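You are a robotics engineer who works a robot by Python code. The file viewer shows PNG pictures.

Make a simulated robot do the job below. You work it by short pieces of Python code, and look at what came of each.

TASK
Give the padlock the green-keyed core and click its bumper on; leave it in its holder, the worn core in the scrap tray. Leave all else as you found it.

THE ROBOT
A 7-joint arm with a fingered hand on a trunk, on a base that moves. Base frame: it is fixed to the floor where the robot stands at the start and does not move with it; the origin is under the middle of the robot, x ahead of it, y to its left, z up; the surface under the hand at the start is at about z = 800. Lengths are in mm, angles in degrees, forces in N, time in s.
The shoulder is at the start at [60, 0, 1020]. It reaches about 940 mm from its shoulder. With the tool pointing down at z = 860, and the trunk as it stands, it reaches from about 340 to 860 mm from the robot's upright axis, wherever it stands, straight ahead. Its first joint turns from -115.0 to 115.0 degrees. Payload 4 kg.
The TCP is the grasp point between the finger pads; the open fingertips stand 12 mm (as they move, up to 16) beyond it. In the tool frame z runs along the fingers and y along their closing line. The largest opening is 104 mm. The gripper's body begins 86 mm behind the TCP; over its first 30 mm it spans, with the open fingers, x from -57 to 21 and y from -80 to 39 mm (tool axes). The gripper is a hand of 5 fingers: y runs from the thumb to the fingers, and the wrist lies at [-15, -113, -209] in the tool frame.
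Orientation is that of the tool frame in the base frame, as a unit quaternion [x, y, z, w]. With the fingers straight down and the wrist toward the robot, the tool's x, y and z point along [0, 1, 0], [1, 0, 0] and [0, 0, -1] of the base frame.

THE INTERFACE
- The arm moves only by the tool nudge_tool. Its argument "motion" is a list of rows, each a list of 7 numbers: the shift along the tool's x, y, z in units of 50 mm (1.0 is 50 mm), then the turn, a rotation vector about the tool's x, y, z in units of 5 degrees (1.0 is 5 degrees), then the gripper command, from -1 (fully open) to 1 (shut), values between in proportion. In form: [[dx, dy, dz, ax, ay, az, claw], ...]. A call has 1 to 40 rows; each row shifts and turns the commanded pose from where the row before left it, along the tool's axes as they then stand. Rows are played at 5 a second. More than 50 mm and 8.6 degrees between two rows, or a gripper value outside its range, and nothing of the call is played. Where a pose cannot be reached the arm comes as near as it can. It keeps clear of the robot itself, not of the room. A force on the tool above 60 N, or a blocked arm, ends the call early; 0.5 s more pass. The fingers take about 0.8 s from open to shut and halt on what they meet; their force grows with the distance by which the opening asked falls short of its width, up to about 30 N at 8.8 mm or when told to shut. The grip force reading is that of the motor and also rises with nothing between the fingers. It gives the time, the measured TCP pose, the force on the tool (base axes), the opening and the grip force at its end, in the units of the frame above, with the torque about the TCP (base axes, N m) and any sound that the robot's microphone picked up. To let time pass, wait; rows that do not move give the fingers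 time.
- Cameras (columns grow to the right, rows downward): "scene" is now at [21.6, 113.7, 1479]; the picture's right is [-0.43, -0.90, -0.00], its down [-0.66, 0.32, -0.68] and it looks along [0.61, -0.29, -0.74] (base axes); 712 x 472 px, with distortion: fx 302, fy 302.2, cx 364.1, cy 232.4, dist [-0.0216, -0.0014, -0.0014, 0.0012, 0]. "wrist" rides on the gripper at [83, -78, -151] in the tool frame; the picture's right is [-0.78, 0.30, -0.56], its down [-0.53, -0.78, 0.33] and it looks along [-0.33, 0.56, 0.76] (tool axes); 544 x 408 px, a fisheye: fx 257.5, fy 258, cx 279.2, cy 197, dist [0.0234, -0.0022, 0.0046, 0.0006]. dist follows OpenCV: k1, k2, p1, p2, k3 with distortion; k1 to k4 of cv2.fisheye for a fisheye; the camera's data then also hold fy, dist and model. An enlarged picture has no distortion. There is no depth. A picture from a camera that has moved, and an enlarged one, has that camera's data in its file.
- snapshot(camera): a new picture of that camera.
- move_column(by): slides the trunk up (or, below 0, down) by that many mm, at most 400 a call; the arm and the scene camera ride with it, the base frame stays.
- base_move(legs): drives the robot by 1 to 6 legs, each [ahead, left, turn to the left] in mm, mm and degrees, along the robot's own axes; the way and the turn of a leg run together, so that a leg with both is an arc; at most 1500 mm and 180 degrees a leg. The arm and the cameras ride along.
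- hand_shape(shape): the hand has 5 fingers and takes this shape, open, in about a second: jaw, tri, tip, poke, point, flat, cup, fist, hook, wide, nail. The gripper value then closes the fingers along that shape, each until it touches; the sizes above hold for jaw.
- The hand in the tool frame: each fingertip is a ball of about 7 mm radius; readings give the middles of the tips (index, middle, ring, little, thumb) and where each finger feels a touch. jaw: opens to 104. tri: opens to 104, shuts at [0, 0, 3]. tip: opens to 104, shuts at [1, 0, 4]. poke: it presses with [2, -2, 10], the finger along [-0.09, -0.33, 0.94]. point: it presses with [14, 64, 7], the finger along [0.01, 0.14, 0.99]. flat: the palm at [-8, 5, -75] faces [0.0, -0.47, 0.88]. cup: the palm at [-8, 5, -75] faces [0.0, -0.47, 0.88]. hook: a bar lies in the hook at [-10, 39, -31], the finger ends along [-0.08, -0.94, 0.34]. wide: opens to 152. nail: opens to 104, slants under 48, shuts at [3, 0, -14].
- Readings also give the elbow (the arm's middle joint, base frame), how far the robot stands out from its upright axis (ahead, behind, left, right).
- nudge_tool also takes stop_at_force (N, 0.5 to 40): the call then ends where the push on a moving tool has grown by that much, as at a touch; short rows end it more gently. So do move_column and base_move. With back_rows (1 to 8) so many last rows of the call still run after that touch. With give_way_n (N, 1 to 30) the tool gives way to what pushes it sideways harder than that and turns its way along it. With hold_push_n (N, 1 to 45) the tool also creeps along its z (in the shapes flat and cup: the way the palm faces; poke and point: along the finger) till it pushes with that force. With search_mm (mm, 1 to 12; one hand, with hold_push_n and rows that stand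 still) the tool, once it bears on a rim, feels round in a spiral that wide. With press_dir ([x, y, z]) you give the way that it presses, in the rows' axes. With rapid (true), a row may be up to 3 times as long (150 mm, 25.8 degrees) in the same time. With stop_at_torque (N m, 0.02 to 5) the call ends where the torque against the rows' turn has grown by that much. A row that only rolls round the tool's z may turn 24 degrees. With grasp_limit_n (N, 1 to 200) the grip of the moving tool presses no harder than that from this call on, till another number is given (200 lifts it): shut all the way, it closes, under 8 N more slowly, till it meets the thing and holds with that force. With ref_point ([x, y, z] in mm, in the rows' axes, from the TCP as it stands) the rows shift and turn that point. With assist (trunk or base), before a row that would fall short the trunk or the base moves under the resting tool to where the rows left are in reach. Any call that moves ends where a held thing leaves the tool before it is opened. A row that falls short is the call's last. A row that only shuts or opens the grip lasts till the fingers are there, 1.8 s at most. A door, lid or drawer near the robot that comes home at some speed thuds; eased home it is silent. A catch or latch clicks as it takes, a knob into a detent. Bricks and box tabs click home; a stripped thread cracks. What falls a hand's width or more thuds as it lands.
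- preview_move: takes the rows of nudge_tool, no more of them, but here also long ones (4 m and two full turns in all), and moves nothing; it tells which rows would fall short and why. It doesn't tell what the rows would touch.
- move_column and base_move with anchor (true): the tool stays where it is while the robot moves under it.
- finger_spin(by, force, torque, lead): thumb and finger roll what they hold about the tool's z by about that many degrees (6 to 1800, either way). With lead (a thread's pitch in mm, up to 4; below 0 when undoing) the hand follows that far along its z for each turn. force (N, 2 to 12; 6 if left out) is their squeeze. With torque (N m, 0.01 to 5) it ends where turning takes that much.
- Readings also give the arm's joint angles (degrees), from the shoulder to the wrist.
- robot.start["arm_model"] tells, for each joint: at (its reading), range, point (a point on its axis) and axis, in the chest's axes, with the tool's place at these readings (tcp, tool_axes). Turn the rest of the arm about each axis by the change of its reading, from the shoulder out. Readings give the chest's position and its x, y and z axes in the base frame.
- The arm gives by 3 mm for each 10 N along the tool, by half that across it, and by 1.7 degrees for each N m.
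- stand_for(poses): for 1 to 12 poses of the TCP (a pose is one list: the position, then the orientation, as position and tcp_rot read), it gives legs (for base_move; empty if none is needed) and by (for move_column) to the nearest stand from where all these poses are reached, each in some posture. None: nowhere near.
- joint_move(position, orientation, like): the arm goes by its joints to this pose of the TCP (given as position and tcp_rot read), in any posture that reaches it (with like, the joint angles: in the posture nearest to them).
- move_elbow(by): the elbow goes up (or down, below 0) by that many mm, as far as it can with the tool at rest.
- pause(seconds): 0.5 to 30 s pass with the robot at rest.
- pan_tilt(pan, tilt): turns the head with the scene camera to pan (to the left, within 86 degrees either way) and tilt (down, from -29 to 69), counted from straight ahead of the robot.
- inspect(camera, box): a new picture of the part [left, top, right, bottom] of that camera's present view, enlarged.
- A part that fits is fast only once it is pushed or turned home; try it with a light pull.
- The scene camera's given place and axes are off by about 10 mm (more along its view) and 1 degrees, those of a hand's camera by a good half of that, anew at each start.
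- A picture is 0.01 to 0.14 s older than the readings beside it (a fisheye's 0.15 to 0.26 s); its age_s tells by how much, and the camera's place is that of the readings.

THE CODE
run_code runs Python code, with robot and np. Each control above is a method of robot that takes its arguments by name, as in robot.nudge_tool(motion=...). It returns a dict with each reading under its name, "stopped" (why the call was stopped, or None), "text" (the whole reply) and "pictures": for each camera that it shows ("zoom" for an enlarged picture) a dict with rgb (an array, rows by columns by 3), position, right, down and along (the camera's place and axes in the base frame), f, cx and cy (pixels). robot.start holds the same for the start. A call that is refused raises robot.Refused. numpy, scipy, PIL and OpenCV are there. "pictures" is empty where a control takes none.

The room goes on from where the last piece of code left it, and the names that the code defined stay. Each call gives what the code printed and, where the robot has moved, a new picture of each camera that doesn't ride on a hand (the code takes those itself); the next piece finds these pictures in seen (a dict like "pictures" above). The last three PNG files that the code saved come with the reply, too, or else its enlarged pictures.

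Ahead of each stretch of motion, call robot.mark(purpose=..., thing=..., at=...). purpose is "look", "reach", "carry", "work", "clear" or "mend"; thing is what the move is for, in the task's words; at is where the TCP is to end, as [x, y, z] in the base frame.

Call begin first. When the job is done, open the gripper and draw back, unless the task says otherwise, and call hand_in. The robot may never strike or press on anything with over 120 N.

Request:
begin()

```text
The code runs in /workdir/runs/start0.
clock: 0.0
position: [305.6, -369.7, 1055.3]
tcp_rot: [0.707, 0.708, -0.001, 0.0]
force: [0.1, -0.5, 0.4]
moment: [-0.03, -0.02, -0.02]
width: 103.6
grasp_force: 0.2
shape: jaw
fingertips: [[5.7, 57.8, 3.4], [-10.6, 59.1, 4.7], [-28.0, 59.1, -0.7], [-43.3, 57.0, -19.0], [0.1, -59.7, 2.0]]
joint angles: [67.9, 11.7, -3.9, 94.5, 39.5, 66.4, -85.6]
elbow: [87.0, -63.3, 1364.9]
trunk travel left (down, up): [-600.0, 390.0]
robot x, y, heading: [0.9, 0.6, -0.3]
stands out: [381.0, 276.0, 276.0, 433.0]
chest position: [-0.6, -1.3, 1020.1]
chest axes: [[1.0, 0.0, -0.0004], [0.0, 1.0, 0.0004], [0.0004, -0.0004, 1.0]]
head pan, tilt: [-25.4, 47.3]
at 0 s; pictures: scene
```

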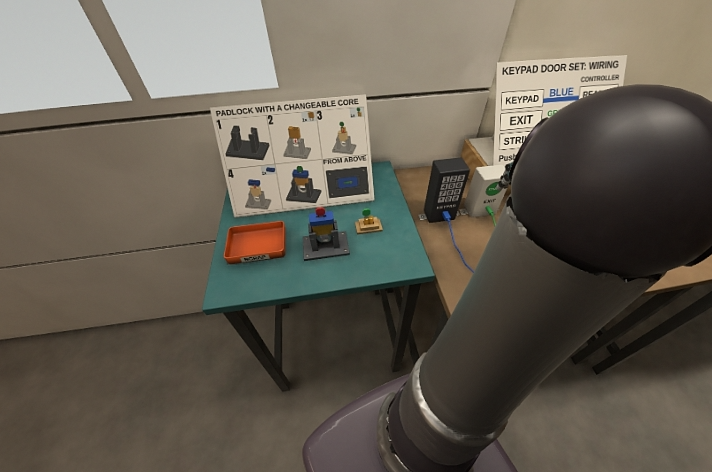

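```python
from PIL import Image
import cv2
def save(p,name):
    Image.fromarray(p['rgb']).save(name)
print(robot.start.keys())
r=robot.inspect(camera='scene',box=[205,90,385,220]); save(r['pictures']['zoom'],'card.png'); print(r['text']); print({k:v for k,v in r['pictures']['zoom'].items() if k!='rgb'}, r['pictures']['zoom']['rgb'].shape)
r=robot.inspect(camera='scene',box=[285,195,395,270]); save(r['pictures']['zoom'],'parts.png')
r=robot.snapshot(camera='wrist'); save(r['pictures']['wrist'],'wrist.png')
print({k:v for k,v in r['pictures']['wrist'].items() if k!='rgb'})
print(robot.start['arm_model'])
```

```text
dict_keys(['stopped', 'text', 'clock', 'position', 'tcp_rot', 'force', 'moment', 'width', 'grasp_force', 'shape', 'fingertips', 'joint angles', 'elbow', 'trunk travel left (down, up)', 'robot x, y, heading', 'stands out', 'chest position', 'chest axes', 'head pan, tilt', 'pictures', 'arm_model'])
3.61 times; it has an f, cx and cy of its own
{'position': array([  21.6,  113.7, 1479. ]), 'right': array([-4.295e-01, -9.031e-01, -2.000e-04]), 'down': array([-0.664 ,  0.3159, -0.6777]), 'along': array([ 0.6121, -0.291 , -0.7353]), 'f': 1091.0, 'cx': 609.1, 'cy': 519.1, 'age_s': 0.02} (475, 712, 3)
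{'position': array([ 227.3, -288. , 1206.8]), 'right': array([ 0.295 , -0.7764,  0.5569]), 'down': array([-0.7769, -0.5341, -0.3333]), 'along': array([ 0.5562, -0.3344, -0.7607]), 'f': 257.5, 'cx': 279.2, 'cy': 197.0, 'fy': 258.0, 'dist': array([ 0.0234, -0.0022,  0.0046,  0.0006]), 'model': 'fisheye', 'age_s': 0.166}
{'at': [67.87, 11.68, -3.9, 94.46, 39.47, 66.35, -85.55], 'range': [[-112.0, 112.0], [-18.0, 155.0], [-147.0, 147.0], [2.0, 152.0], [-164.0, 164.0], [-115.0, 115.0], [-172.0, 172.0]], 'point': [[59.6, 0.4, -99.9], [59.6, 0.4, 0.1], [67.5, -19.2, 103.0], [86.1, -65.1, 342.9], [119.5, -167.4, 311.9], [190.5, -384.8, 246.0], [232.7, -384.8, 190.1]], 'axis': [[0.0004, -0.0004, -1.0], [0.9263, 0.3767, 0.0002], [0.0759, -0.1872, 0.9794], [0.9493, 0.3141, -0.0135], [0.2983, -0.9134, -0.277], [0.796, 0.0779, 0.6003], [0.6021, -0.0003, -0.7984]], 'slides': [False, False, False, False, False, False, False], 'tcp': [304.1, -369.9, 36.8], 'tool_axes': [[-0.0001, 1.0, -0.0004], [1.0, 0.0001, 0.0004], [0.0004, -0.0004, -1.0]]}
at 0 s; pictures: card.png, parts.png, wrist.png
```

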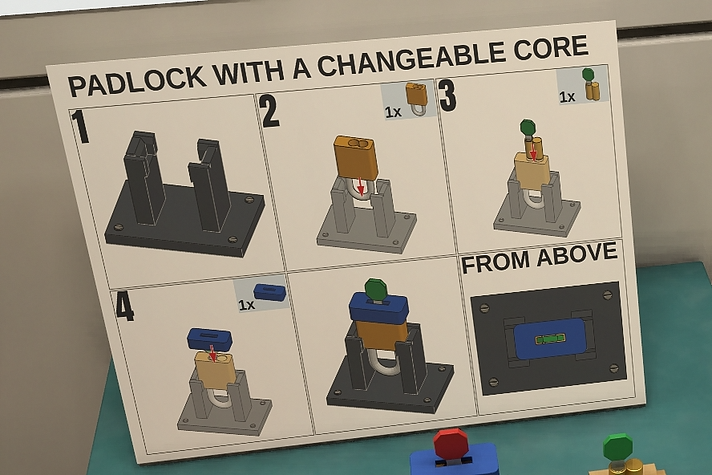

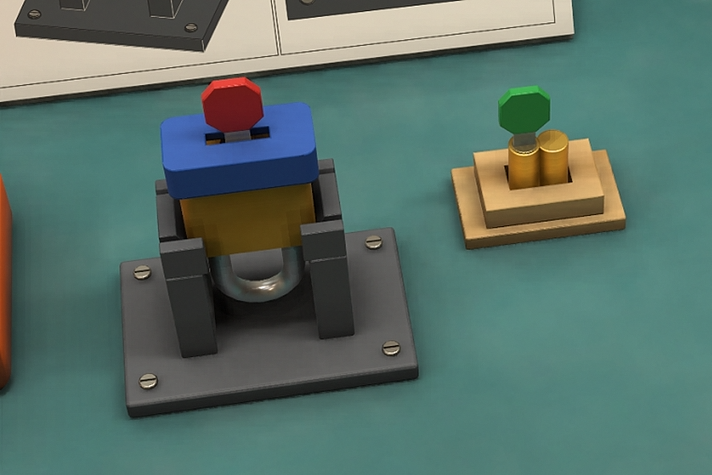

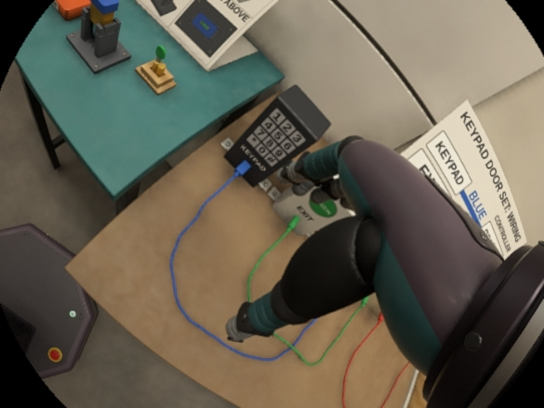

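```python
def zoom(cam,box,name):
    r=robot.inspect(camera=cam,box=box); p=r['pictures']['zoom']; save(p,name); return p
zoom('scene',[315,100,375,160],'a.png')
zoom('scene',[272,152,376,212],'b.png')
zoom('scene',[222,155,292,217],'c.png')
```

```text
at 0 s; pictures: a.png, b.png, c.png
```

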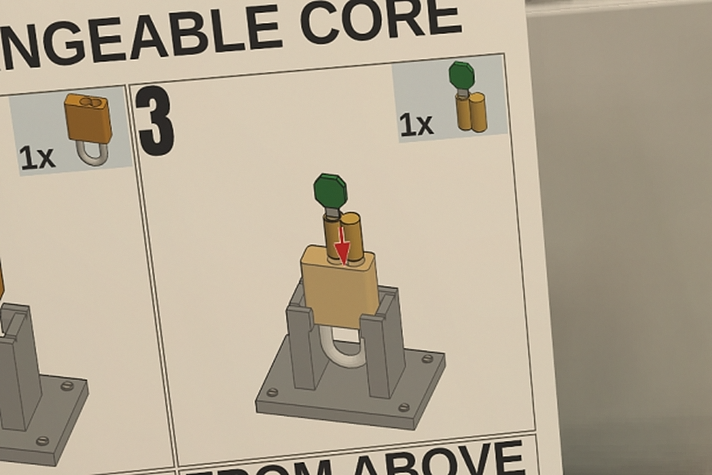

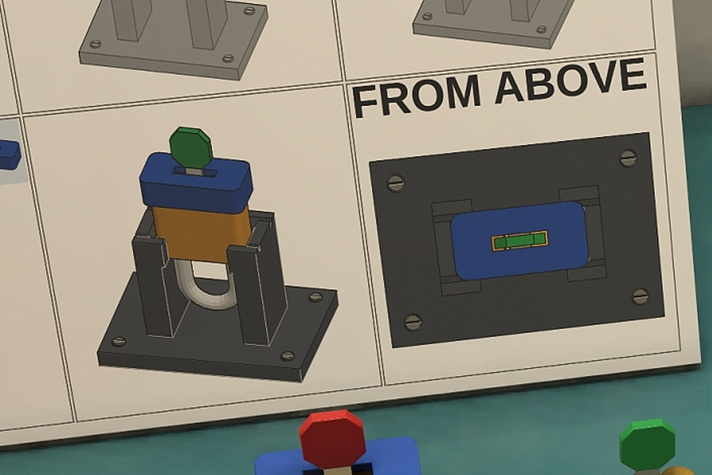

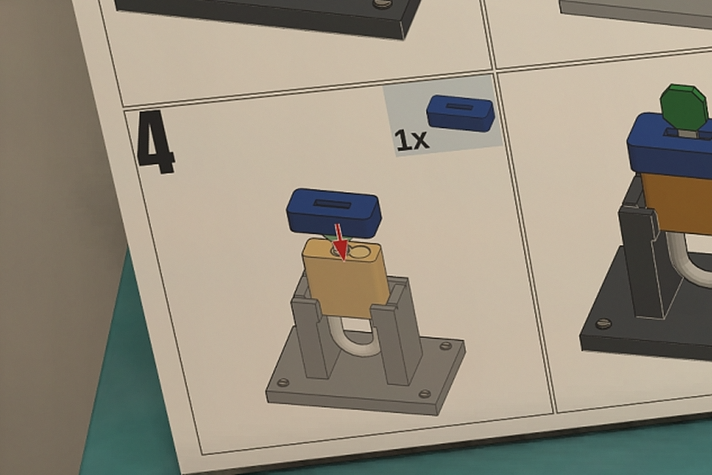

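```python
z1=zoom('scene',[295,200,360,265],'a.png')
z2=zoom('scene',[215,212,300,272],'b.png')
z3=zoom('wrist',[50,0,190,105],'c.png')
for z in (z1,z2,z3): print({k:v for k,v in z.items() if k!='rgb'}, z['rgb'].shape)
```

```text
{'position': array([  21.6,  113.7, 1479. ]), 'right': array([-4.295e-01, -9.031e-01, -2.000e-04]), 'down': array([-0.664 ,  0.3159, -0.6777]), 'along': array([ 0.6121, -0.291 , -0.7353]), 'f': 2204.4, 'cx': 623.7, 'cy': 236.3, 'age_s': 0.02} (475, 712, 3)
{'position': array([  21.6,  113.7, 1479. ]), 'right': array([-4.295e-01, -9.031e-01, -2.000e-04]), 'down': array([-0.664 ,  0.3159, -0.6777]), 'along': array([ 0.6121, -0.291 , -0.7353]), 'f': 2372.7, 'cx': 1198.6, 'cy': 160.2, 'age_s': 0.02} (475, 712, 3)
{'position': array([ 227.3, -288. , 1206.8]), 'right': array([ 0.295 , -0.7764,  0.5569]), 'down': array([-0.7769, -0.5341, -0.3333]), 'along': array([ 0.5562, -0.3344, -0.7607]), 'f': 307.6, 'cx': 659.4, 'cy': 659.4, 'age_s': 0.166} (544, 544, 3)
at 0 s; pictures: a.png, b.png, c.png
```

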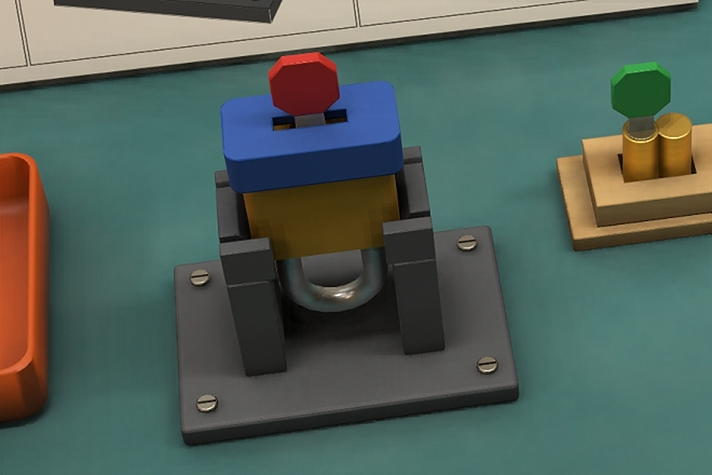

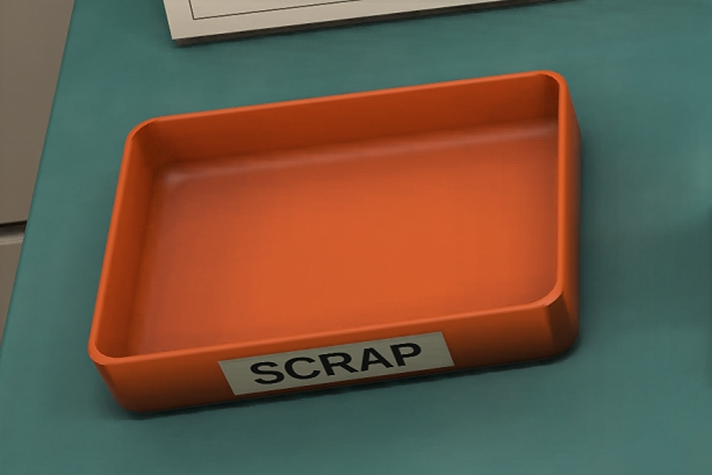

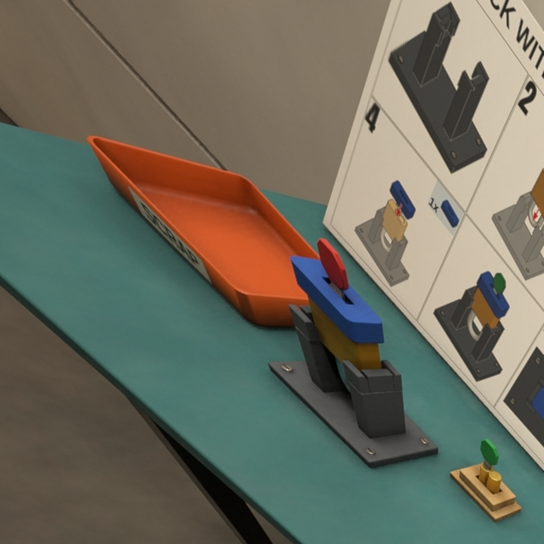

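```python
from scipy.spatial.transform import Rotation as Rot
np.set_printoptions(precision=2,suppress=True,linewidth=150)
def ray(p,u,v):
    if p.get('model')=='fisheye':
        K=np.array([[p['f'],0,p['cx']],[0,p['fy'],p['cy']],[0,0,1.]])
        x,y=cv2.fisheye.undistortPoints(np.array([[[u,v]]],float),K,np.array(p['dist'],float))[0,0]
    elif 'dist' in p:
        K=np.array([[p['f'],0,p['cx']],[0,p['fy'],p['cy']],[0,0,1.]])
        x,y=cv2.undistortPoints(np.array([[[u,v]]],float),K,np.array(p['dist'],float))[0,0]
    else:
        x=(u-p['cx'])/p['f']; y=(v-p['cy'])/p['f']
    d=x*np.array(p['right'])+y*np.array(p['down'])+np.array(p['along'])
    return np.array(p['position'],float), d/np.linalg.norm(d)
def onz(p,u,v,z):
    o,d=ray(p,u,v); return o+d*(z-o[2])/d[2]
def tri(*obs):
    A=np.zeros((3,3)); b=np.zeros(3); rs=[]
    for p,u,v in obs:
        o,d=ray(p,u,v); M=np.eye(3)-np.outer(d,d); A+=M; b+=M@o; rs.append((o,M))
    X=np.linalg.solve(A,b)
    return X,[round(float(np.linalg.norm(M@(X-o))),1) for o,M in rs]
def proj(p,X):
    X=np.atleast_2d(np.array(X,float))-np.array(p['position'])
    c=np.stack([X@np.array(p['right']),X@np.array(p['down']),X@np.array(p['along'])],1)
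    if p.get('model')=='fisheye':
        K=np.array([[p['f'],0,p['cx']],[0,p['fy'],p['cy']],[0,0,1.]])
        return cv2.fisheye.distortPoints((c[:,:2]/c[:,2:])[None],K,np.array(p['dist'],float))[0]
    if 'dist' in p:
        K=np.array([[p['f'],0,p['cx']],[0,p['fy'],p['cy']],[0,0,1.]])
        return cv2.projectPoints(c,np.zeros(3),np.zeros(3),K,np.array(p['dist'],float))[0][:,0]
    return c[:,:2]/c[:,2:]*p['f']+[p['cx'],p['cy']]
print('red key',tri((z1,304,85),(z3,332,263)))
print('green key',tri((z1,641,90),(z3,489,451)))
print('screw FL',tri((z1,206,403),(z3,287,368)))
print('screw FR',tri((z1,487,365),(z3,372,451)))
print('screw BR',tri((z1,467,242),(z3,424,441)))
S0=robot.start['pictures']['scene']
for n,(u,v) in dict(fl=(203,310),fr=(435,277),br=(390,162)).items(): print(n,onz(S0,u,v,800))
for n,(u,v) in dict(FL=(206,403),FR=(487,365),BR=(467,242),BL=(199,277)).items(): print(n,onz(z1,u,v,808))
z4=zoom('wrist',[60,0,140,75],'a.png')
z5=zoom('wrist',[125,40,190,100],'b.png')
z6=zoom('scene',[345,200,395,240],'c.png')
```

```text
red key (array([521.33, -12.61, 994.28]), [4.9, 4.9])
green key (array([ 533.46, -137.49,  931.59]), [4.2, 4.2])
screw FL (array([507.25,  40.79, 878.42]), [4.3, 4.3])
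screw FR (array([481.46, -53.24, 879.78]), [3.3, 3.3])
screw BR (array([534.45, -68.1 , 882.45]), [4.5, 4.5])
fl [521.66 320.89 800.  ]
fr [ 357.15 -257.28  800.  ]
br [ 879.99 -406.08  800.  ]
FL [570.4   31.81 808.  ]
FR [541.15 -73.83 808.  ]
BR [605.09 -92.04 808.  ]
BL [634.11  13.94 808.  ]
at 0 s; pictures: a.png, b.png, c.png
```

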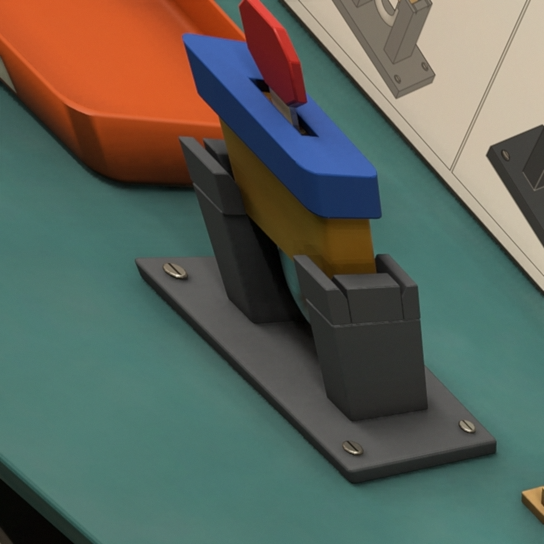

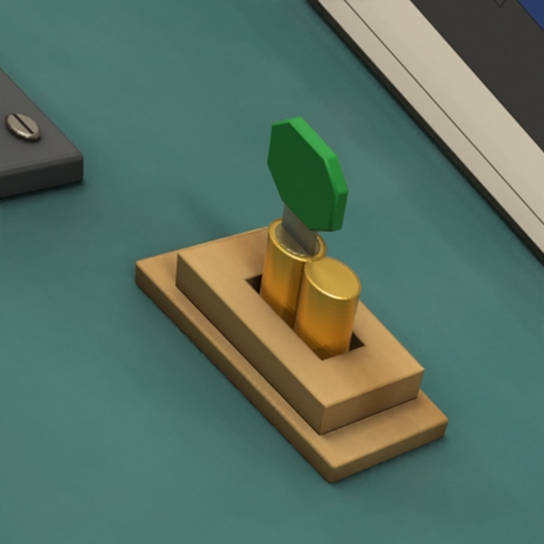

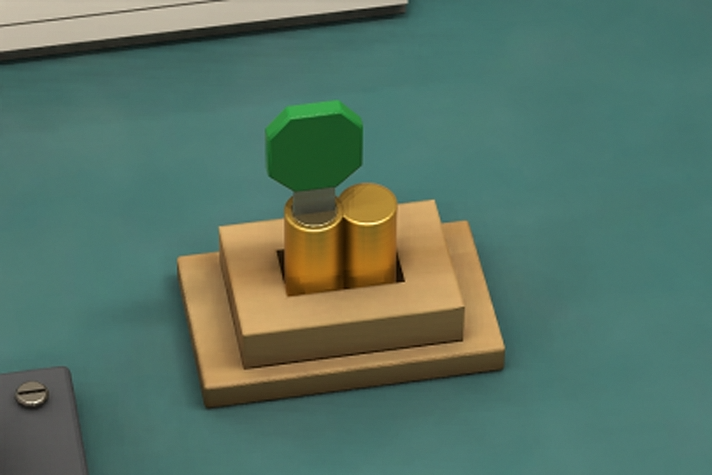

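```python
print('screws',tri((z1,206,403),(z4,175,271)),tri((z1,487,365),(z4,352,447)),tri((z1,467,242),(z4,467,426)))
print('plate FR top',tri((z1,517,388),(z4,356,473)),'bottom',tri((z1,516,400),(z4,358,483)))
print('bumper top FR',tri((z1,398,138),(z4,318,174)),'FL',tri((z1,226,156),(z4,185,36)),'BR',tri((z1,391,83),(z4,376,168)))
print('bumper bottom FR',tri((z1,399,170),(z4,326,216)))
print('red key top',tri((z1,303,55),(z4,258,5)))
print('green key ctr',tri((z6,315,151),(z5,303,178)),'top',tri((z6,312,107),(z5,286,122)))
print('lobe2 top',tri((z6,369,202),(z5,332,278)),'lobe1 top',tri((z6,314,211),(z5,297,240)))
print('stand top FL',tri((z6,239,336),(z5,177,254)),'FR',tri((z6,464,307),(z5,325,407)),'BR',tri((z6,435,201),(z5,424,371)))
print('stand base FL',tri((z6,206,407),(z5,137,283)),'FR',tri((z6,503,369),(z5,335,482)))
ZT=872
for n,(u,v) in dict(fl=(203,310),fr=(435,277),br=(390,162),cardL=(234,217),cardR=(374,200)).items(): print(n,onz(S0,u,v,ZT))
for n,(u,v) in dict(FL=(95,360),FR=(560,300),BR=(562,72),BL=(135,122)).items(): print('tray',n,onz(z2,u,v,ZT+25))
print(tri((z2,95,360),(z3,90,140)),tri((z2,560,300),(z3,243,297)),tri((z2,135,122),(z3,243,174)))
```

```text
screws (array([507.01,  40.82, 878.68]), [4.3, 4.3]) (array([480.04, -52.87, 880.88]), [3.7, 3.7]) (array([534.67, -68.15, 882.43]), [4.3, 4.3])
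plate FR top (array([471.3 , -59.92, 875.69]), [2.7, 2.7]) bottom (array([471.76, -59.43, 868.93]), [2.5, 2.5])
bumper top FR (array([504.91, -36.63, 976.18]), [4.1, 4.1]) FL (array([518.47,  16.37, 976.93]), [5.3, 5.3]) BR (array([525.38, -42.49, 980.07]), [4.5, 4.5])
bumper bottom FR (array([505.69, -36.11, 961.29]), [3.9, 3.9])
red key top (array([ 519.62,  -13.23, 1006.94]), [5.9, 5.9])
green key ctr (array([ 532.83, -137.56,  930.12]), [4.6, 4.6]) top (array([ 528.31, -134.79,  946.51]), [5.9, 5.9])
lobe2 top (array([ 529.67, -149.75,  912.12]), [4.6, 4.6]) lobe1 top (array([ 533.67, -137.91,  911.  ]), [4.4, 4.4])
stand top FL (array([ 523.67, -114.66,  890.47]), [4.4, 4.4]) FR (array([ 508.28, -163.47,  893.24]), [3.9, 3.9]) BR (array([ 540.47, -172.42,  893.91]), [4.2, 4.2])
stand base FL (array([ 522.49, -105.6 ,  872.76]), [4.0, 4.0]) FR (array([ 503.42, -171.57,  874.94]), [3.0, 3.0])
fl [468.64 298.92 872.  ]
fr [ 321.57 -217.94  872.  ]
br [ 788.97 -350.96  872.  ]
cardL [742.36 186.59 872.  ]
cardR [ 634.58 -210.97  872.  ]
tray FL [576.92 228.04 897.  ]
tray FR [538.58  91.68 897.  ]
tray BR [638.    64.16 897.  ]
tray BL [676.74 201.08 897.  ]
(array([572.04, 228.23, 893.99]), [5.6, 5.6]) (array([534.25,  91.92, 893.58]), [5.5, 5.5]) (array([664.79, 200.65, 900.51]), [5.4, 5.4])
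at 0 s; pictures: none, as the robot has not moved
```

```python
from scipy.spatial.transform import Slerp
def Ryaw(deg):
    a=np.radians(deg); y=np.array([np.cos(a),np.sin(a),0]); z=np.array([0,0,-1.]); x=np.cross(y,z)
    return Rot.from_matrix(np.stack([x,y,z],1))
last=robot.start
def pose(r=None):
    r=r or last
    return np.array(r['position'],float),Rot.from_quat(r['tcp_rot'])
def claw(w): return float(np.clip(1-2*w/104.,-1,1))
def rows_from(p0,R0,pts):
    rows=[];p=p0;R=R0
    for q,Q,c in pts:
        d=R.inv().apply(q-p)/50.; a=np.degrees((R.inv()*Q).as_rotvec())/5.
        rows.append([*map(float,d),*map(float,a),float(c)]); p=q;R=Q
    return rows
def ease(n):
    t=np.arange(1,n+1)/n
    return 0.5-0.5*np.cos(np.pi*t)
def path(p0,R0,ways,R1,c0,c1,n,r=25.):
    # polyline with rounded corners, eased speed
    P=[np.array(p0,float)]+[np.array(w,float) for w in ways]
    pts=[P[0]]
    for i in range(1,len(P)-1):
        a,b,c=P[i-1],P[i],P[i+1]
        ra=min(r,np.linalg.norm(b-a)*0.5); rc=min(r,np.linalg.norm(c-b)*0.5)
        A=b+(a-b)/np.linalg.norm(a-b)*ra; C=b+(c-b)/np.linalg.norm(c-b)*rc
        for t in np.linspace(0,1,12): pts.append((1-t)**2*A+2*t*(1-t)*b+t*t*C)
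    pts.append(P[-1]); pts=np.array(pts)
    s=np.r_[0,np.cumsum(np.linalg.norm(np.diff(pts,axis=0),axis=1)+1e-9)]; s/=s[-1]
    sl=Slerp([0,1],Rot.concatenate([R0,R1]))
    out=[]
    for e in ease(n):
        e=min(e,1.0)
        out.append((np.array([np.interp(e,s,pts[:,k]) for k in range(3)]),sl([e])[0],c0+(c1-c0)*e))
    return out
def show(r):
    global last
    last=r
    p,R=pose(r); M=R.as_matrix()
    print('stopped:',r['stopped'],'| pos',p,'yaw %.2f'%np.degrees(np.arctan2(M[1,1],M[0,1])),'zaxis',np.round(M[:,2]*57.3,2),'F',r['force'],'M',r['moment'],'w',r['width'],'g',r['grasp_force'])
    print(r['text'])
YAW=-15.3
p0,R0=pose()
pts=path(p0,R0,[[519,-11,1050]],Ryaw(YAW),-1,claw(64),15)
rows=rows_from(p0,R0,pts)
print(np.abs(np.array(rows))[:,:3].max())
print(robot.preview_move(motion=rows)['text'])
print(robot.stand_for(poses=[[519,-11,965,*Ryaw(YAW).as_quat()],[533,-137,930,*Ryaw(YAW).as_quat()],[600,140,920,*Ryaw(YAW).as_quat()]])['text'])
```

```text
0.7974790011921481
every row is in reach
fingertips at the last pose, as now bent (base frame): [[576.0, -21.0, 1049.0], [572.0, -38.0, 1048.0], [568.0, -54.0, 1052.0], [562.0, -68.0, 1071.0], [461.0, 4.0, 1050.0]]
legs: []
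by: 0.0
at 0 s; pictures: scene
```

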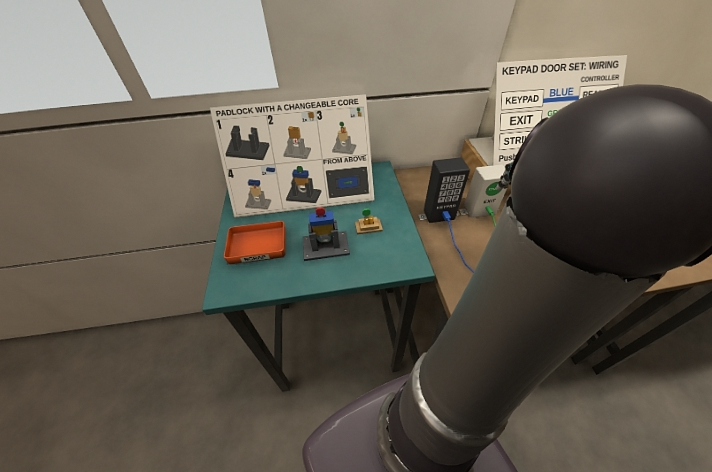

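```python
W0=robot.snapshot(camera='wrist')['pictures']['wrist']
robot.mark(purpose='reach',thing='bumper',at=[519,-11,972])
r=robot.hand_shape(shape='tri'); show(r)
p0,R0=pose()
r=robot.nudge_tool(motion=rows_from(p0,R0,path(p0,R0,[[519,-11,1050]],Ryaw(YAW),-1,claw(64),15))); show(r)
W1=robot.snapshot(camera='wrist')['pictures']['wrist']; save(W1,'a.png'); r1=r
print(proj(W1,[[519,-11,977],[533,-137,930]]))
```

```text
stopped: None | pos [ 305.1 -369.7 1054.9] yaw 0.08 zaxis [ -0.16  -0.   -57.3 ] F [0.0, -0.4, -0.2] M [-0.01, -0.01, 0.01] w 101.7 g 0.1
clock: 0.9
position: [305.1, -369.7, 1054.9]
tcp_rot: [0.707, 0.708, -0.001, -0.001]
force: [0.0, -0.4, -0.2]
moment: [-0.01, -0.01, 0.01]
width: 101.7
grasp_force: 0.1
shape: tri
fingertips: [[9.1, 58.1, 3.1], [-8.6, 59.1, 3.8], [-25.7, -7.8, -49.2], [-37.2, -7.9, -55.9], [0.1, -59.7, 2.0]]
joint angles: [67.9, 11.7, -3.9, 94.5, 39.5, 66.3, -85.6]
elbow: [87.0, -63.3, 1364.9]
trunk travel left (down, up): [-600.0, 390.0]
robot x, y, heading: [0.9, 0.6, -0.3]
stands out: [381.0, 276.0, 276.0, 433.0]
chest position: [-0.6, -1.3, 1020.1]
chest axes: [[1.0, 0.0, -0.0004], [0.0, 1.0, 0.0004], [0.0004, -0.0004, 1.0]]
head pan, tilt: [-25.4, 47.3]
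stopped: None | pos [ 518.3  -11.7 1052. ] yaw -15.27 zaxis [  0.16  -0.02 -57.3 ] F [-0.3, -0.5, 0.6] M [0.02, -0.02, 0.02] w 65.3 g 0.0
clock: 5.3
position: [518.3, -11.7, 1052.0]
tcp_rot: [0.795, 0.607, 0.001, 0.001]
force: [-0.3, -0.5, 0.6]
moment: [0.02, -0.02, 0.02]
width: 65.3
grasp_force: 0.0
shape: tri
fingertips: [[8.3, 39.1, 4.0], [-8.9, 39.2, 3.8], [-24.8, -7.3, -55.3], [-37.4, -7.4, -60.8], [-0.3, -39.1, 2.8]]
joint angles: [36.4, 2.0, 37.6, 106.6, -17.9, 36.9, 27.2]
elbow: [68.1, -5.7, 1368.7]
joints allow a turn about the tool's z of: [120.0, -160.0]
trunk travel left (down, up): [-600.0, 390.0]
robot x, y, heading: [0.9, 0.6, -0.3]
stands out: [585.0, 276.0, 276.0, 276.0]
chest position: [1.6, -0.1, 1020.3]
chest axes: [[1.0, 0.0, -0.0008], [0.0, 1.0, -0.0006], [0.0008, 0.0006, 1.0]]
head pan, tilt: [-25.4, 47.3]
[[236.91 256.2 ]
 [307.03 269.76]]
at 5 s; pictures: scene, a.png
```

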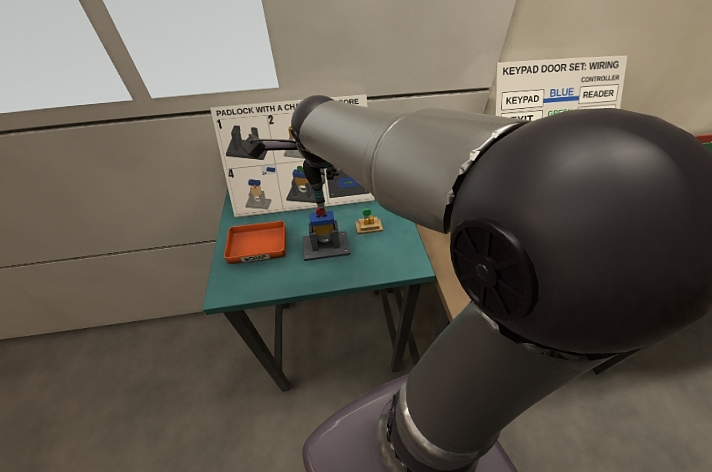

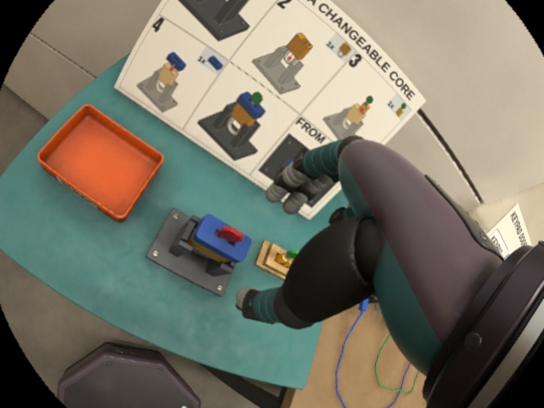

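```python
def info(p): return {k:v for k,v in p.items() if k!='rgb'}
print(info(W1))
y1=zoom('wrist',[140,195,260,305],'a.png'); print(info(y1))
y2=zoom('wrist',[220,160,340,330],'b.png'); print(info(y2))
y3=zoom('scene',[280,160,370,265],'c.png'); print(info(y3))
def tips(r):
    p,R=pose(r); return p+R.apply(np.array(r['fingertips']))
print(proj(y2,tips(r1)),proj(y3,tips(r1)))
```

```text
{'position': array([ 463.1,   86.5, 1204.4]), 'right': array([ 0.08, -0.83,  0.56]), 'down': array([-0.89, -0.31, -0.34]), 'along': array([ 0.45, -0.47, -0.76]), 'f': 257.5, 'cx': 279.2, 'cy': 197.0, 'fy': 258.0, 'dist': array([ 0.02, -0.  ,  0.  ,  0.  ]), 'model': 'fisheye', 'age_s': 0.189}
{'position': array([ 463.1,   86.5, 1204.4]), 'right': array([ 0.08, -0.83,  0.56]), 'down': array([-0.89, -0.31, -0.34]), 'along': array([ 0.45, -0.47, -0.76]), 'f': 971.9, 'cx': 616.5, 'cy': 37.1, 'age_s': 0.189}
{'position': array([ 463.1,   86.5, 1204.4]), 'right': array([ 0.08, -0.83,  0.56]), 'down': array([-0.89, -0.31, -0.34]), 'along': array([ 0.45, -0.47, -0.76]), 'f': 754.9, 'cx': 269.2, 'cy': 110.9, 'age_s': 0.189}
{'position': array([  22.2,  115.2, 1478.9]), 'right': array([-0.43, -0.9 ,  0.  ]), 'down': array([-0.66,  0.32, -0.68]), 'along': array([ 0.61, -0.29, -0.74]), 'f': 1362.4, 'cx': 533.0, 'cy': 326.9, 'age_s': 0.043}
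[[283.87 108.97]
 [331.09 140.91]
 [517.58 280.17]
 [582.83 305.54]
 [215.89 401.56]] [[305.52 117.71]
 [339.85 113.49]
 [370.3   69.81]
 [397.4   56.93]
 [334.92 218.99]]
at 5 s; pictures: a.png, b.png, c.png
```

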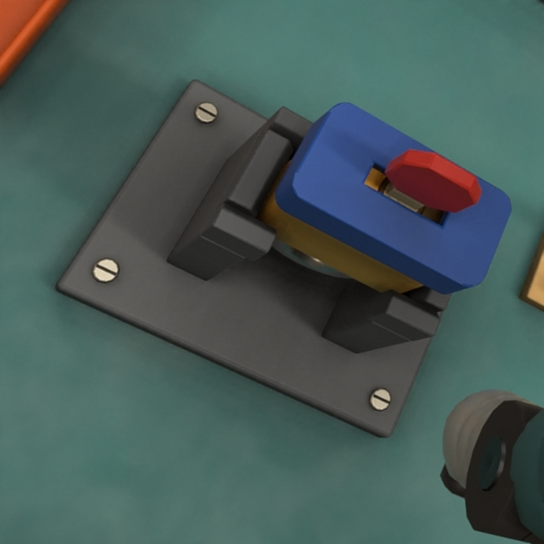

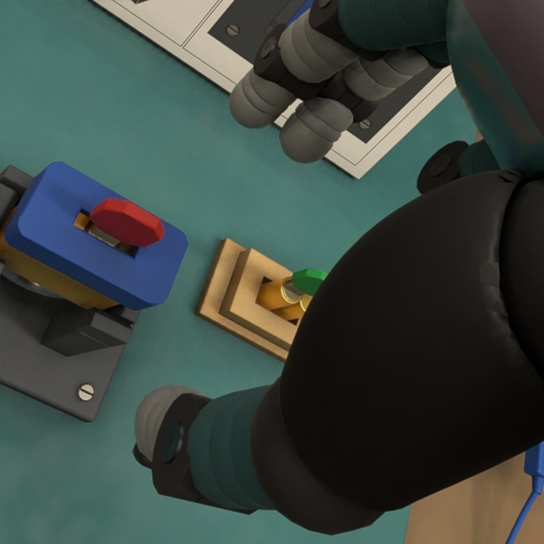

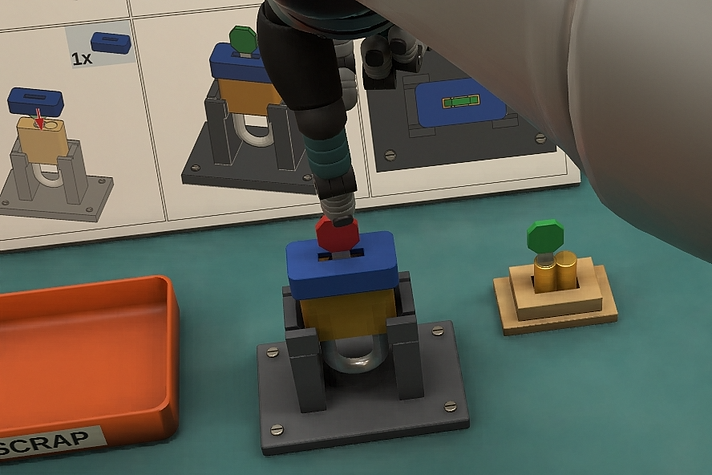

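```python
y4=zoom('wrist',[260,170,320,225],'a.png'); print(info(y4), proj(y4,tips(r1)))
y5=zoom('wrist',[225,272,280,327],'b.png'); print(info(y5), proj(y5,tips(r1)))
y6=zoom('wrist',[188,205,256,273],'c.png'); print(info(y6))
```

```text
{'position': array([ 463.1,   86.5, 1204.4]), 'right': array([ 0.08, -0.83,  0.56]), 'down': array([-0.89, -0.31, -0.34]), 'along': array([ 0.45, -0.47, -0.76]), 'f': 2029.4, 'cx': 185.0, 'cy': 267.8, 'age_s': 0.189} [[ 224.43  262.61]
 [ 351.38  348.48]
 [ 852.72  722.86]
 [1028.14  791.06]
 [  41.68 1049.17]]
{'position': array([ 463.1,   86.5, 1204.4]), 'right': array([ 0.08, -0.83,  0.56]), 'down': array([-0.89, -0.31, -0.34]), 'along': array([ 0.45, -0.47, -0.76]), 'f': 2029.4, 'cx': 503.9, 'cy': -595.6, 'age_s': 0.189} [[ 543.33 -600.79]
 [ 670.28 -514.92]
 [1171.62 -140.54]
 [1347.04  -72.34]
 [ 360.58  185.77]]
{'position': array([ 463.1,   86.5, 1204.4]), 'right': array([ 0.08, -0.83,  0.56]), 'down': array([-0.89, -0.31, -0.34]), 'along': array([ 0.45, -0.47, -0.76]), 'f': 1884.2, 'cx': 714.3, 'cy': -54.8, 'age_s': 0.189}
at 5 s; pictures: a.png, b.png, c.png
```

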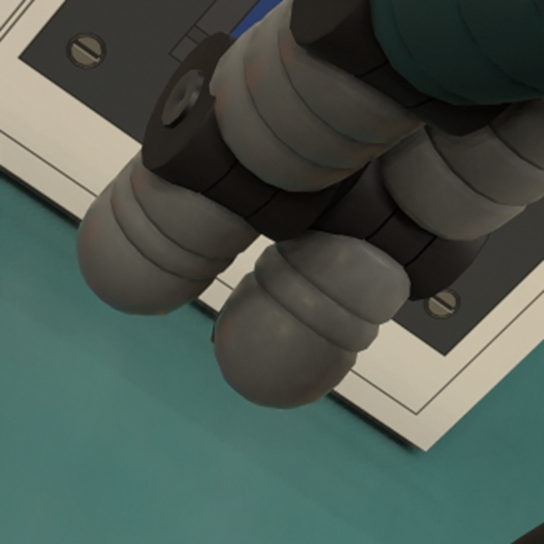

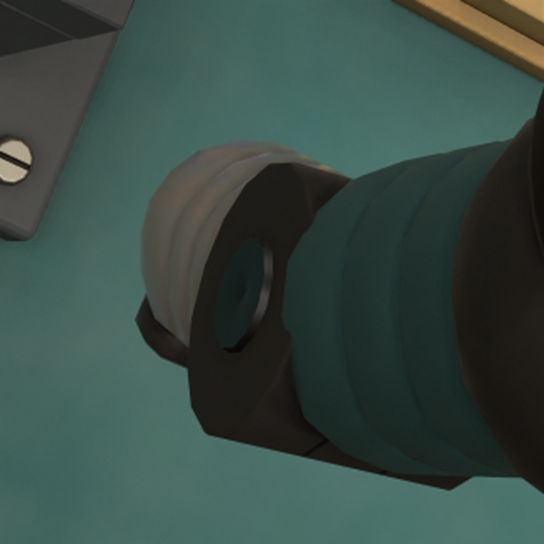

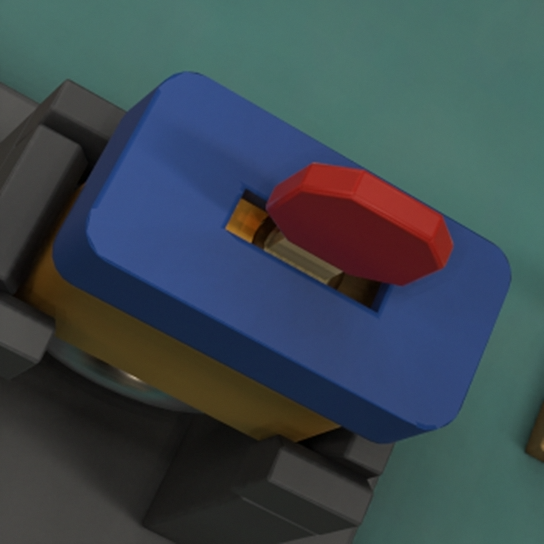

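```python
from scipy.optimize import least_squares
def corr(p,d):
    # d: 3 shift (mm), 3 rot (deg) in camera axes
    M=np.stack([p['right'],p['down'],p['along']],1).astype(float)
    q=dict(p); q['position']=np.array(p['position'])+M@d[:3]
    M2=M@Rot.from_rotvec(np.radians(d[3:6])).as_matrix()
    q['right'],q['down'],q['along']=M2.T
    return q
def cent(p,u,v,rad=16):
    g=p['rgb'].astype(float).mean(2); 
    x0,y0=int(u)-rad,int(v)-rad
    sub=g[max(y0,0):y0+2*rad+1,max(x0,0):x0+2*rad+1]
    bg=np.median(sub); m=(sub>bg+0.35*(sub.max()-bg)).astype(np.uint8)
    ys,xs=np.nonzero(m); 
    h=cv2.convexHull(np.stack([xs,ys],1).astype(np.int32)); M=cv2.moments(h)
    return (M['m10']/M['m00']+max(x0,0),M['m01']/M['m00']+max(y0,0))
OBS=[] # (cam, pic, name or xyz, u, v, sigma_mm-ish angle)
def add(cam,p,n,u,v,s=1.5): OBS.append((cam,p,n,u,v,s))
for n,uv in dict(FL=(206,403),FR=(487,365),BR=(467,242),BL=(199,277)).items(): add('s',z1,n,*uv,2)
for n,uv in dict(FL=(175,271),FR=(352,447),BR=(467,426)).items(): add('w',z4,n,*uv,2)
for n,uv in dict(FL=(105,270),FR=(380,399),BL=(205,112)).items(): add('w',y1,n,*cent(y1,*uv),1.5); print(cent(y1,*uv))
# slot corners
add('s',z1,'sFL',274,131,3); add('s',z1,'sFR',348,122,3); add('s',z1,'sBL',272,117,3); add('s',z1,'sBR',346,109,3)
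add('w',y6,'sFL',223,229,3); add('w',y6,'sFR',378,314,3); add('w',y6,'sBL',245,188,3)
add('w',z4,'sFR',302,137,3); add('w',z4,'sBR',318,134,3); add('w',z4,'sFL',251,80,3)
# stand corners
add('s',z6,'tFL',239,336,3); add('w',z5,'tFL',177,254,3); add('w',y2,'tFL',229,310,2)
add('s',z6,'tBL',219,227,3); add('w',y2,'tBL',251,248,2)
add('s',z6,'tFR',464,307,3); add('w',z5,'tFR',325,407,3)
add('s',z6,'tBR',435,201,3); add('w',z5,'tBR',424,371,3)
add('s',z6,'l2',369,202,3); add('w',z5,'l2',332,278,3)
T=tips(r1)
add('w',y4,T[0],143,250,6); add('w',y4,T[1],279,343,6); add('w',y5,T[4],228,255,20)
add('s',y3,T[4],340,211,5)
def BA(verbose=True):
    names=sorted({o[2] for o in OBS if isinstance(o[2],str)})
    X0=[]
    for n in names:
        X0.append(tri(*[(o[1],o[3],o[4]) for o in OBS if isinstance(o[2],str) and o[2]==n])[0])
    def f(x):
        dw,ds=x[:6],x[6:12]; P=dict(zip(names,x[12:].reshape(-1,3))); res=[]
        for cam,p,n,u,v,s in OBS:
            X=P[n] if isinstance(n,str) else n
            res+=list((proj(corr(p,dw if cam=='w' else ds),X)[0]-[u,v])/s)
        res+=list(dw/[4,4,6,.5,.5,.5])+list(ds/[7,7,12,.8,.8,.8])
        return np.array(res)
    x0=np.r_[np.zeros(12),np.array(X0).ravel()]
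    s=least_squares(f,x0,loss='soft_l1',f_scale=2)
    P=dict(zip(names,s.x[12:].reshape(-1,3)))
    if verbose:
        print('dw',s.x[:6],'ds',s.x[6:12],'cost',s.cost)
        R=f(s.x)
        for i,o in enumerate(OBS): print(o[0],o[2],R[2*i:2*i+2]*o[5])
        for n in names: print(n,P[n])
    return s.x[:6],s.x[6:12],P
DW,DS,PT=BA()
```

```text
(105.46684831970936, 269.85876475930974)
(380.3390151515151, 399.1546717171717)
(206.0262515262515, 111.91391941391942)
dw [ 7.32 -0.39 12.01 -0.4   0.28  0.43] ds [-1.91  1.77 13.27 -0.19 -0.27  0.04] cost 6.82310237685477
s FL [ 0.19 -0.4 ]
s FR [-0.48 -0.65]
s BR [-0.03 -0.11]
s BL [ 0.05 -0.02]
w FL [0.05 0.16]
w FR [0.43 0.33]
w BR [-0.1   0.13]
w FL [-0.22  0.05]
w FR [-0.22  0.37]
w BL [-0.03 -0.01]
s sFL [-0.21  1.71]
s sFR [0.21 0.8 ]
s sBL [-0.45  0.35]
s sBR [-0.06 -0.31]
w sFL [ 0.85 -0.61]
w sFR [-0.02 -0.01]
w sBL [0.23 0.01]
w sFR [ 0.68 -0.72]
w sBR [-0.27  0.27]
w sFL [-1.1   0.16]
s tFL [0.47 0.06]
w tFL [ 0.73 -0.67]
w tFL [-0.77  0.32]
s tBL [-0.09  0.12]
w tBL [ 0.15 -0.03]
s tFR [-0.07 -0.25]
w tFR [-0.19  0.25]
s tBR [-0.08 -0.31]
w tBR [-0.26  0.3 ]
s l2 [0.21 0.88]
w l2 [ 0.7 -0.8]
w [ 558.22  -14.   1048.11] [-1.73  2.47]
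w [ 553.78  -30.61 1048.31] [-0.59 -0.74]
w [ 480.51   -1.69 1049.09] [ 22.65 -17.76]
s [ 480.51   -1.69 1049.09] [ 1.18 -2.69]
BL [586.39  25.82 855.87]
BR [558.8  -70.22 857.14]
FL [528.59  41.82 855.89]
FR [501.78 -54.06 856.31]
l2 [ 554.97 -154.8   886.17]
sBL [549.42  -2.91 959.2 ]
sBR [542.41 -26.4  959.48]
sFL [543.71  -1.52 957.79]
sFR [536.88 -25.03 958.44]
tBL [ 582.95 -129.01  864.11]
tBR [ 567.18 -178.6   865.92]
tFL [ 548.15 -118.34  864.54]
tFR [ 533.19 -168.92  865.69]
at 5 s; pictures: none, as the robot has not moved
```

```python
YAW=-15.7
robot.mark(purpose='reach',thing='bumper',at=[543.5,-14,955])
p0,R0=pose()
r=robot.nudge_tool(motion=rows_from(p0,R0,path(p0,R0,[[543.5,-14,1015],[543.5,-14,992]],Ryaw(YAW),claw(64),claw(54),7))); show(r); r2=r
W2=robot.snapshot(camera='wrist')['pictures']['wrist']
print(proj(corr(W2,DW),[PT['FL'],PT['BL'],PT['sFL'],PT['sFR']]))
x1=zoom('wrist',[130,160,320,330],'a.png')
x2=zoom('wrist',[215,175,315,275],'b.png')
x3=zoom('scene',[290,180,360,265],'c.png')
print(proj(corr(x2,DW),np.r_[tips(r2),[PT['sFL'],PT['sFR'],PT['sBL']]]))
print(proj(corr(x1,DW),[PT['FL'],PT['BL'],PT['FR']]))
```

```text
stopped: None | pos [544.4 -15.5 992.9] yaw -15.78 zaxis [ -0.07   0.09 -57.3 ] F [-0.1, -0.6, -0.1] M [-0.01, 0.01, -0.03] w 54.0 g 0.1
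clock: 7.1
position: [544.4, -15.5, 992.9]
tcp_rot: [0.797, 0.603, 0.0, -0.001]
force: [-0.1, -0.6, -0.1]
moment: [-0.01, 0.01, -0.03]
width: 54.0
grasp_force: 0.1
shape: tri
fingertips: [[8.1, 34.2, 3.5], [-9.4, 33.8, 5.0], [-24.7, -6.9, -55.3], [-35.7, -8.2, -61.2], [0.3, -34.7, 3.3]]
joint angles: [34.0, 12.1, 38.6, 107.7, -35.8, 31.3, 43.0]
elbow: [121.9, -42.1, 1363.8]
joints allow a turn about the tool's z of: [150.0, -170.0]
trunk travel left (down, up): [-600.0, 390.0]
robot x, y, heading: [0.9, 0.6, -0.3]
stands out: [609.0, 276.0, 276.0, 276.0]
chest position: [1.9, -0.2, 1019.8]
chest axes: [[1.0, 0.0, -0.0011], [0.0, 1.0, -0.0005], [0.0011, 0.0005, 1.0]]
head pan, tilt: [-25.4, 47.3]
[[156.78 269.4 ]
 [180.73 222.43]
 [233.94 250.76]
 [259.82 264.69]]
[[335.57 140.87]
 [420.95 207.29]
 [784.93 444.37]
 [903.14 495.97]
 [216.1  639.38]
 [109.41 403.14]
 [247.3  477.25]
 [127.77 364.72]]
[[116.45 315.99]
 [192.03 189.82]
 [326.06 407.2 ]]
at 7 s; pictures: scene, a.png, b.png, c.png
```

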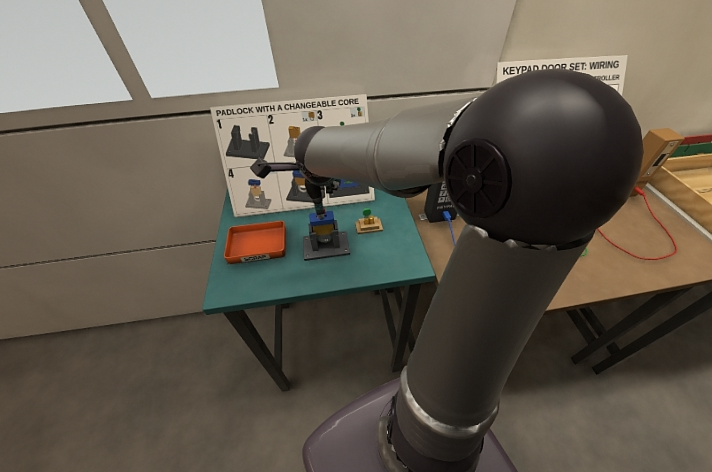

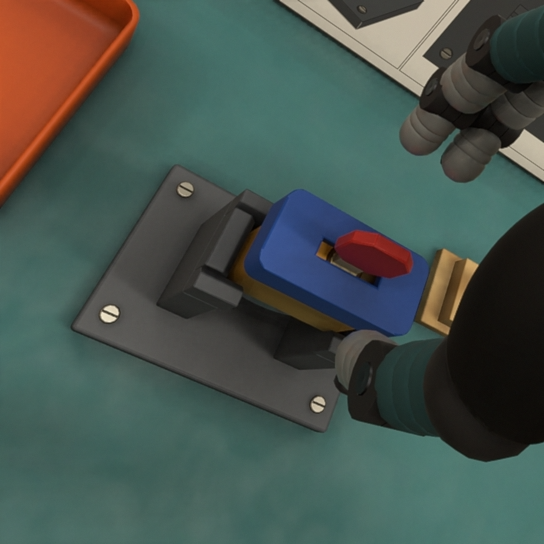

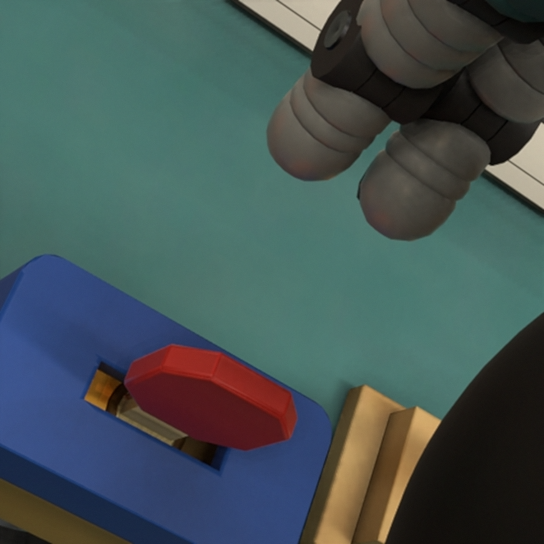

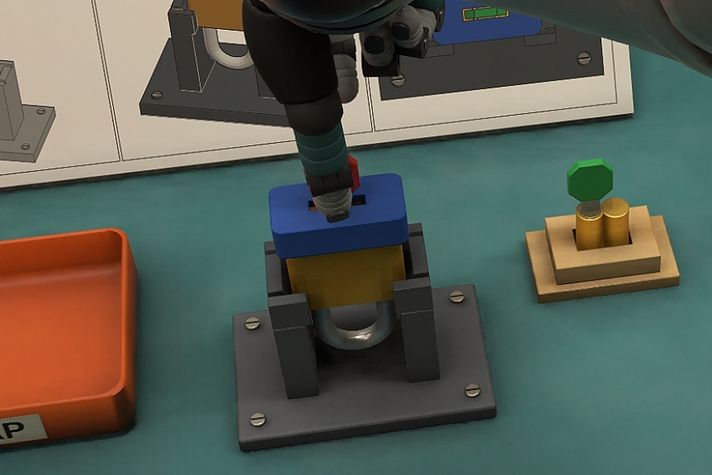

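```python
def camtool(p,r):
    t,R=pose(r); M=np.stack([p['right'],p['down'],p['along']],1)
    return R.inv().apply(np.array(p['position'])-t), R.inv().as_matrix()@M
np.set_printoptions(precision=4)
for p,r in ((W0,robot.start),(W1,r1),(y4,r1),(W2,r2),(x2,r2)): print(*camtool(p,r),p['age_s'],sep='\n')
print(info(x1),info(x2))
np.set_printoptions(precision=2)
print(proj(x2,tips(r2)),proj(corr(x2,DW),tips(r2)))
print(proj(y4,tips(r1)),proj(corr(y4,DW),tips(r1)))
x2b=zoom('wrist',[215,175,315,275],'b.png')
print(info(x2b))
```

```text
[  81.5966  -78.3987 -151.5047]
[[-0.7776 -0.5325 -0.3341]
 [ 0.2931 -0.7772  0.5568]
 [-0.5562  0.3352  0.7604]]
0.166
[  80.2457  -78.6934 -152.591 ]
[[-0.7775 -0.5348 -0.3309]
 [ 0.2968 -0.7759  0.5567]
 [-0.5546  0.3345  0.7619]]
0.189
[  80.2457  -78.6934 -152.591 ]
[[-0.7775 -0.5348 -0.3309]
 [ 0.2968 -0.7759  0.5567]
 [-0.5546  0.3345  0.7619]]
0.189
[  83.7322  -78.1972 -150.6744]
[[-0.7756 -0.5352 -0.3344]
 [ 0.2964 -0.7768  0.5557]
 [-0.5572  0.332   0.7612]]
0.173
[  83.7322  -78.1972 -150.6744]
[[-0.7756 -0.5352 -0.3344]
 [ 0.2964 -0.7768  0.5557]
 [-0.5572  0.332   0.7612]]
0.173
{'position': array([ 492.1,   86.1, 1143.8]), 'right': array([ 0.075 , -0.8279,  0.5558]), 'down': array([-0.8935, -0.3033, -0.3314]), 'along': array([ 0.4429, -0.4717, -0.7625]), 'f': 610.1, 'cx': 437.3, 'cy': 126.6, 'age_s': 0.173} {'position': array([ 492.1,   86.1, 1143.8]), 'right': array([ 0.075 , -0.8279,  0.5558]), 'down': array([-0.8935, -0.3033, -0.3314]), 'along': array([ 0.4429, -0.4717, -0.7625]), 'f': 1340.6, 'cx': 350.6, 'cy': 117.2, 'age_s': 0.173}
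[[390.28 145.65]
 [468.86 209.12]
 [820.94 427.02]
 [930.17 475.31]
 [285.74 608.08]] [[335.57 140.87]
 [420.95 207.29]
 [784.93 444.37]
 [903.14 495.97]
 [216.1  639.38]]
[[ 224.43  262.61]
 [ 351.38  348.48]
 [ 852.72  722.86]
 [1028.14  791.06]
 [  41.68 1049.17]] [[ 141.27  252.47]
 [ 278.41  342.26]
 [ 794.48  748.34]
 [ 984.68  820.49]
 [ -68.25 1100.64]]
{'position': array([ 492.1,   86.1, 1143.8]), 'right': array([ 0.07, -0.83,  0.56]), 'down': array([-0.89, -0.3 , -0.33]), 'along': array([ 0.44, -0.47, -0.76]), 'f': 1340.6, 'cx': 350.6, 'cy': 117.2, 'age_s': 0.173}
at 7 s; pictures: b.png
```

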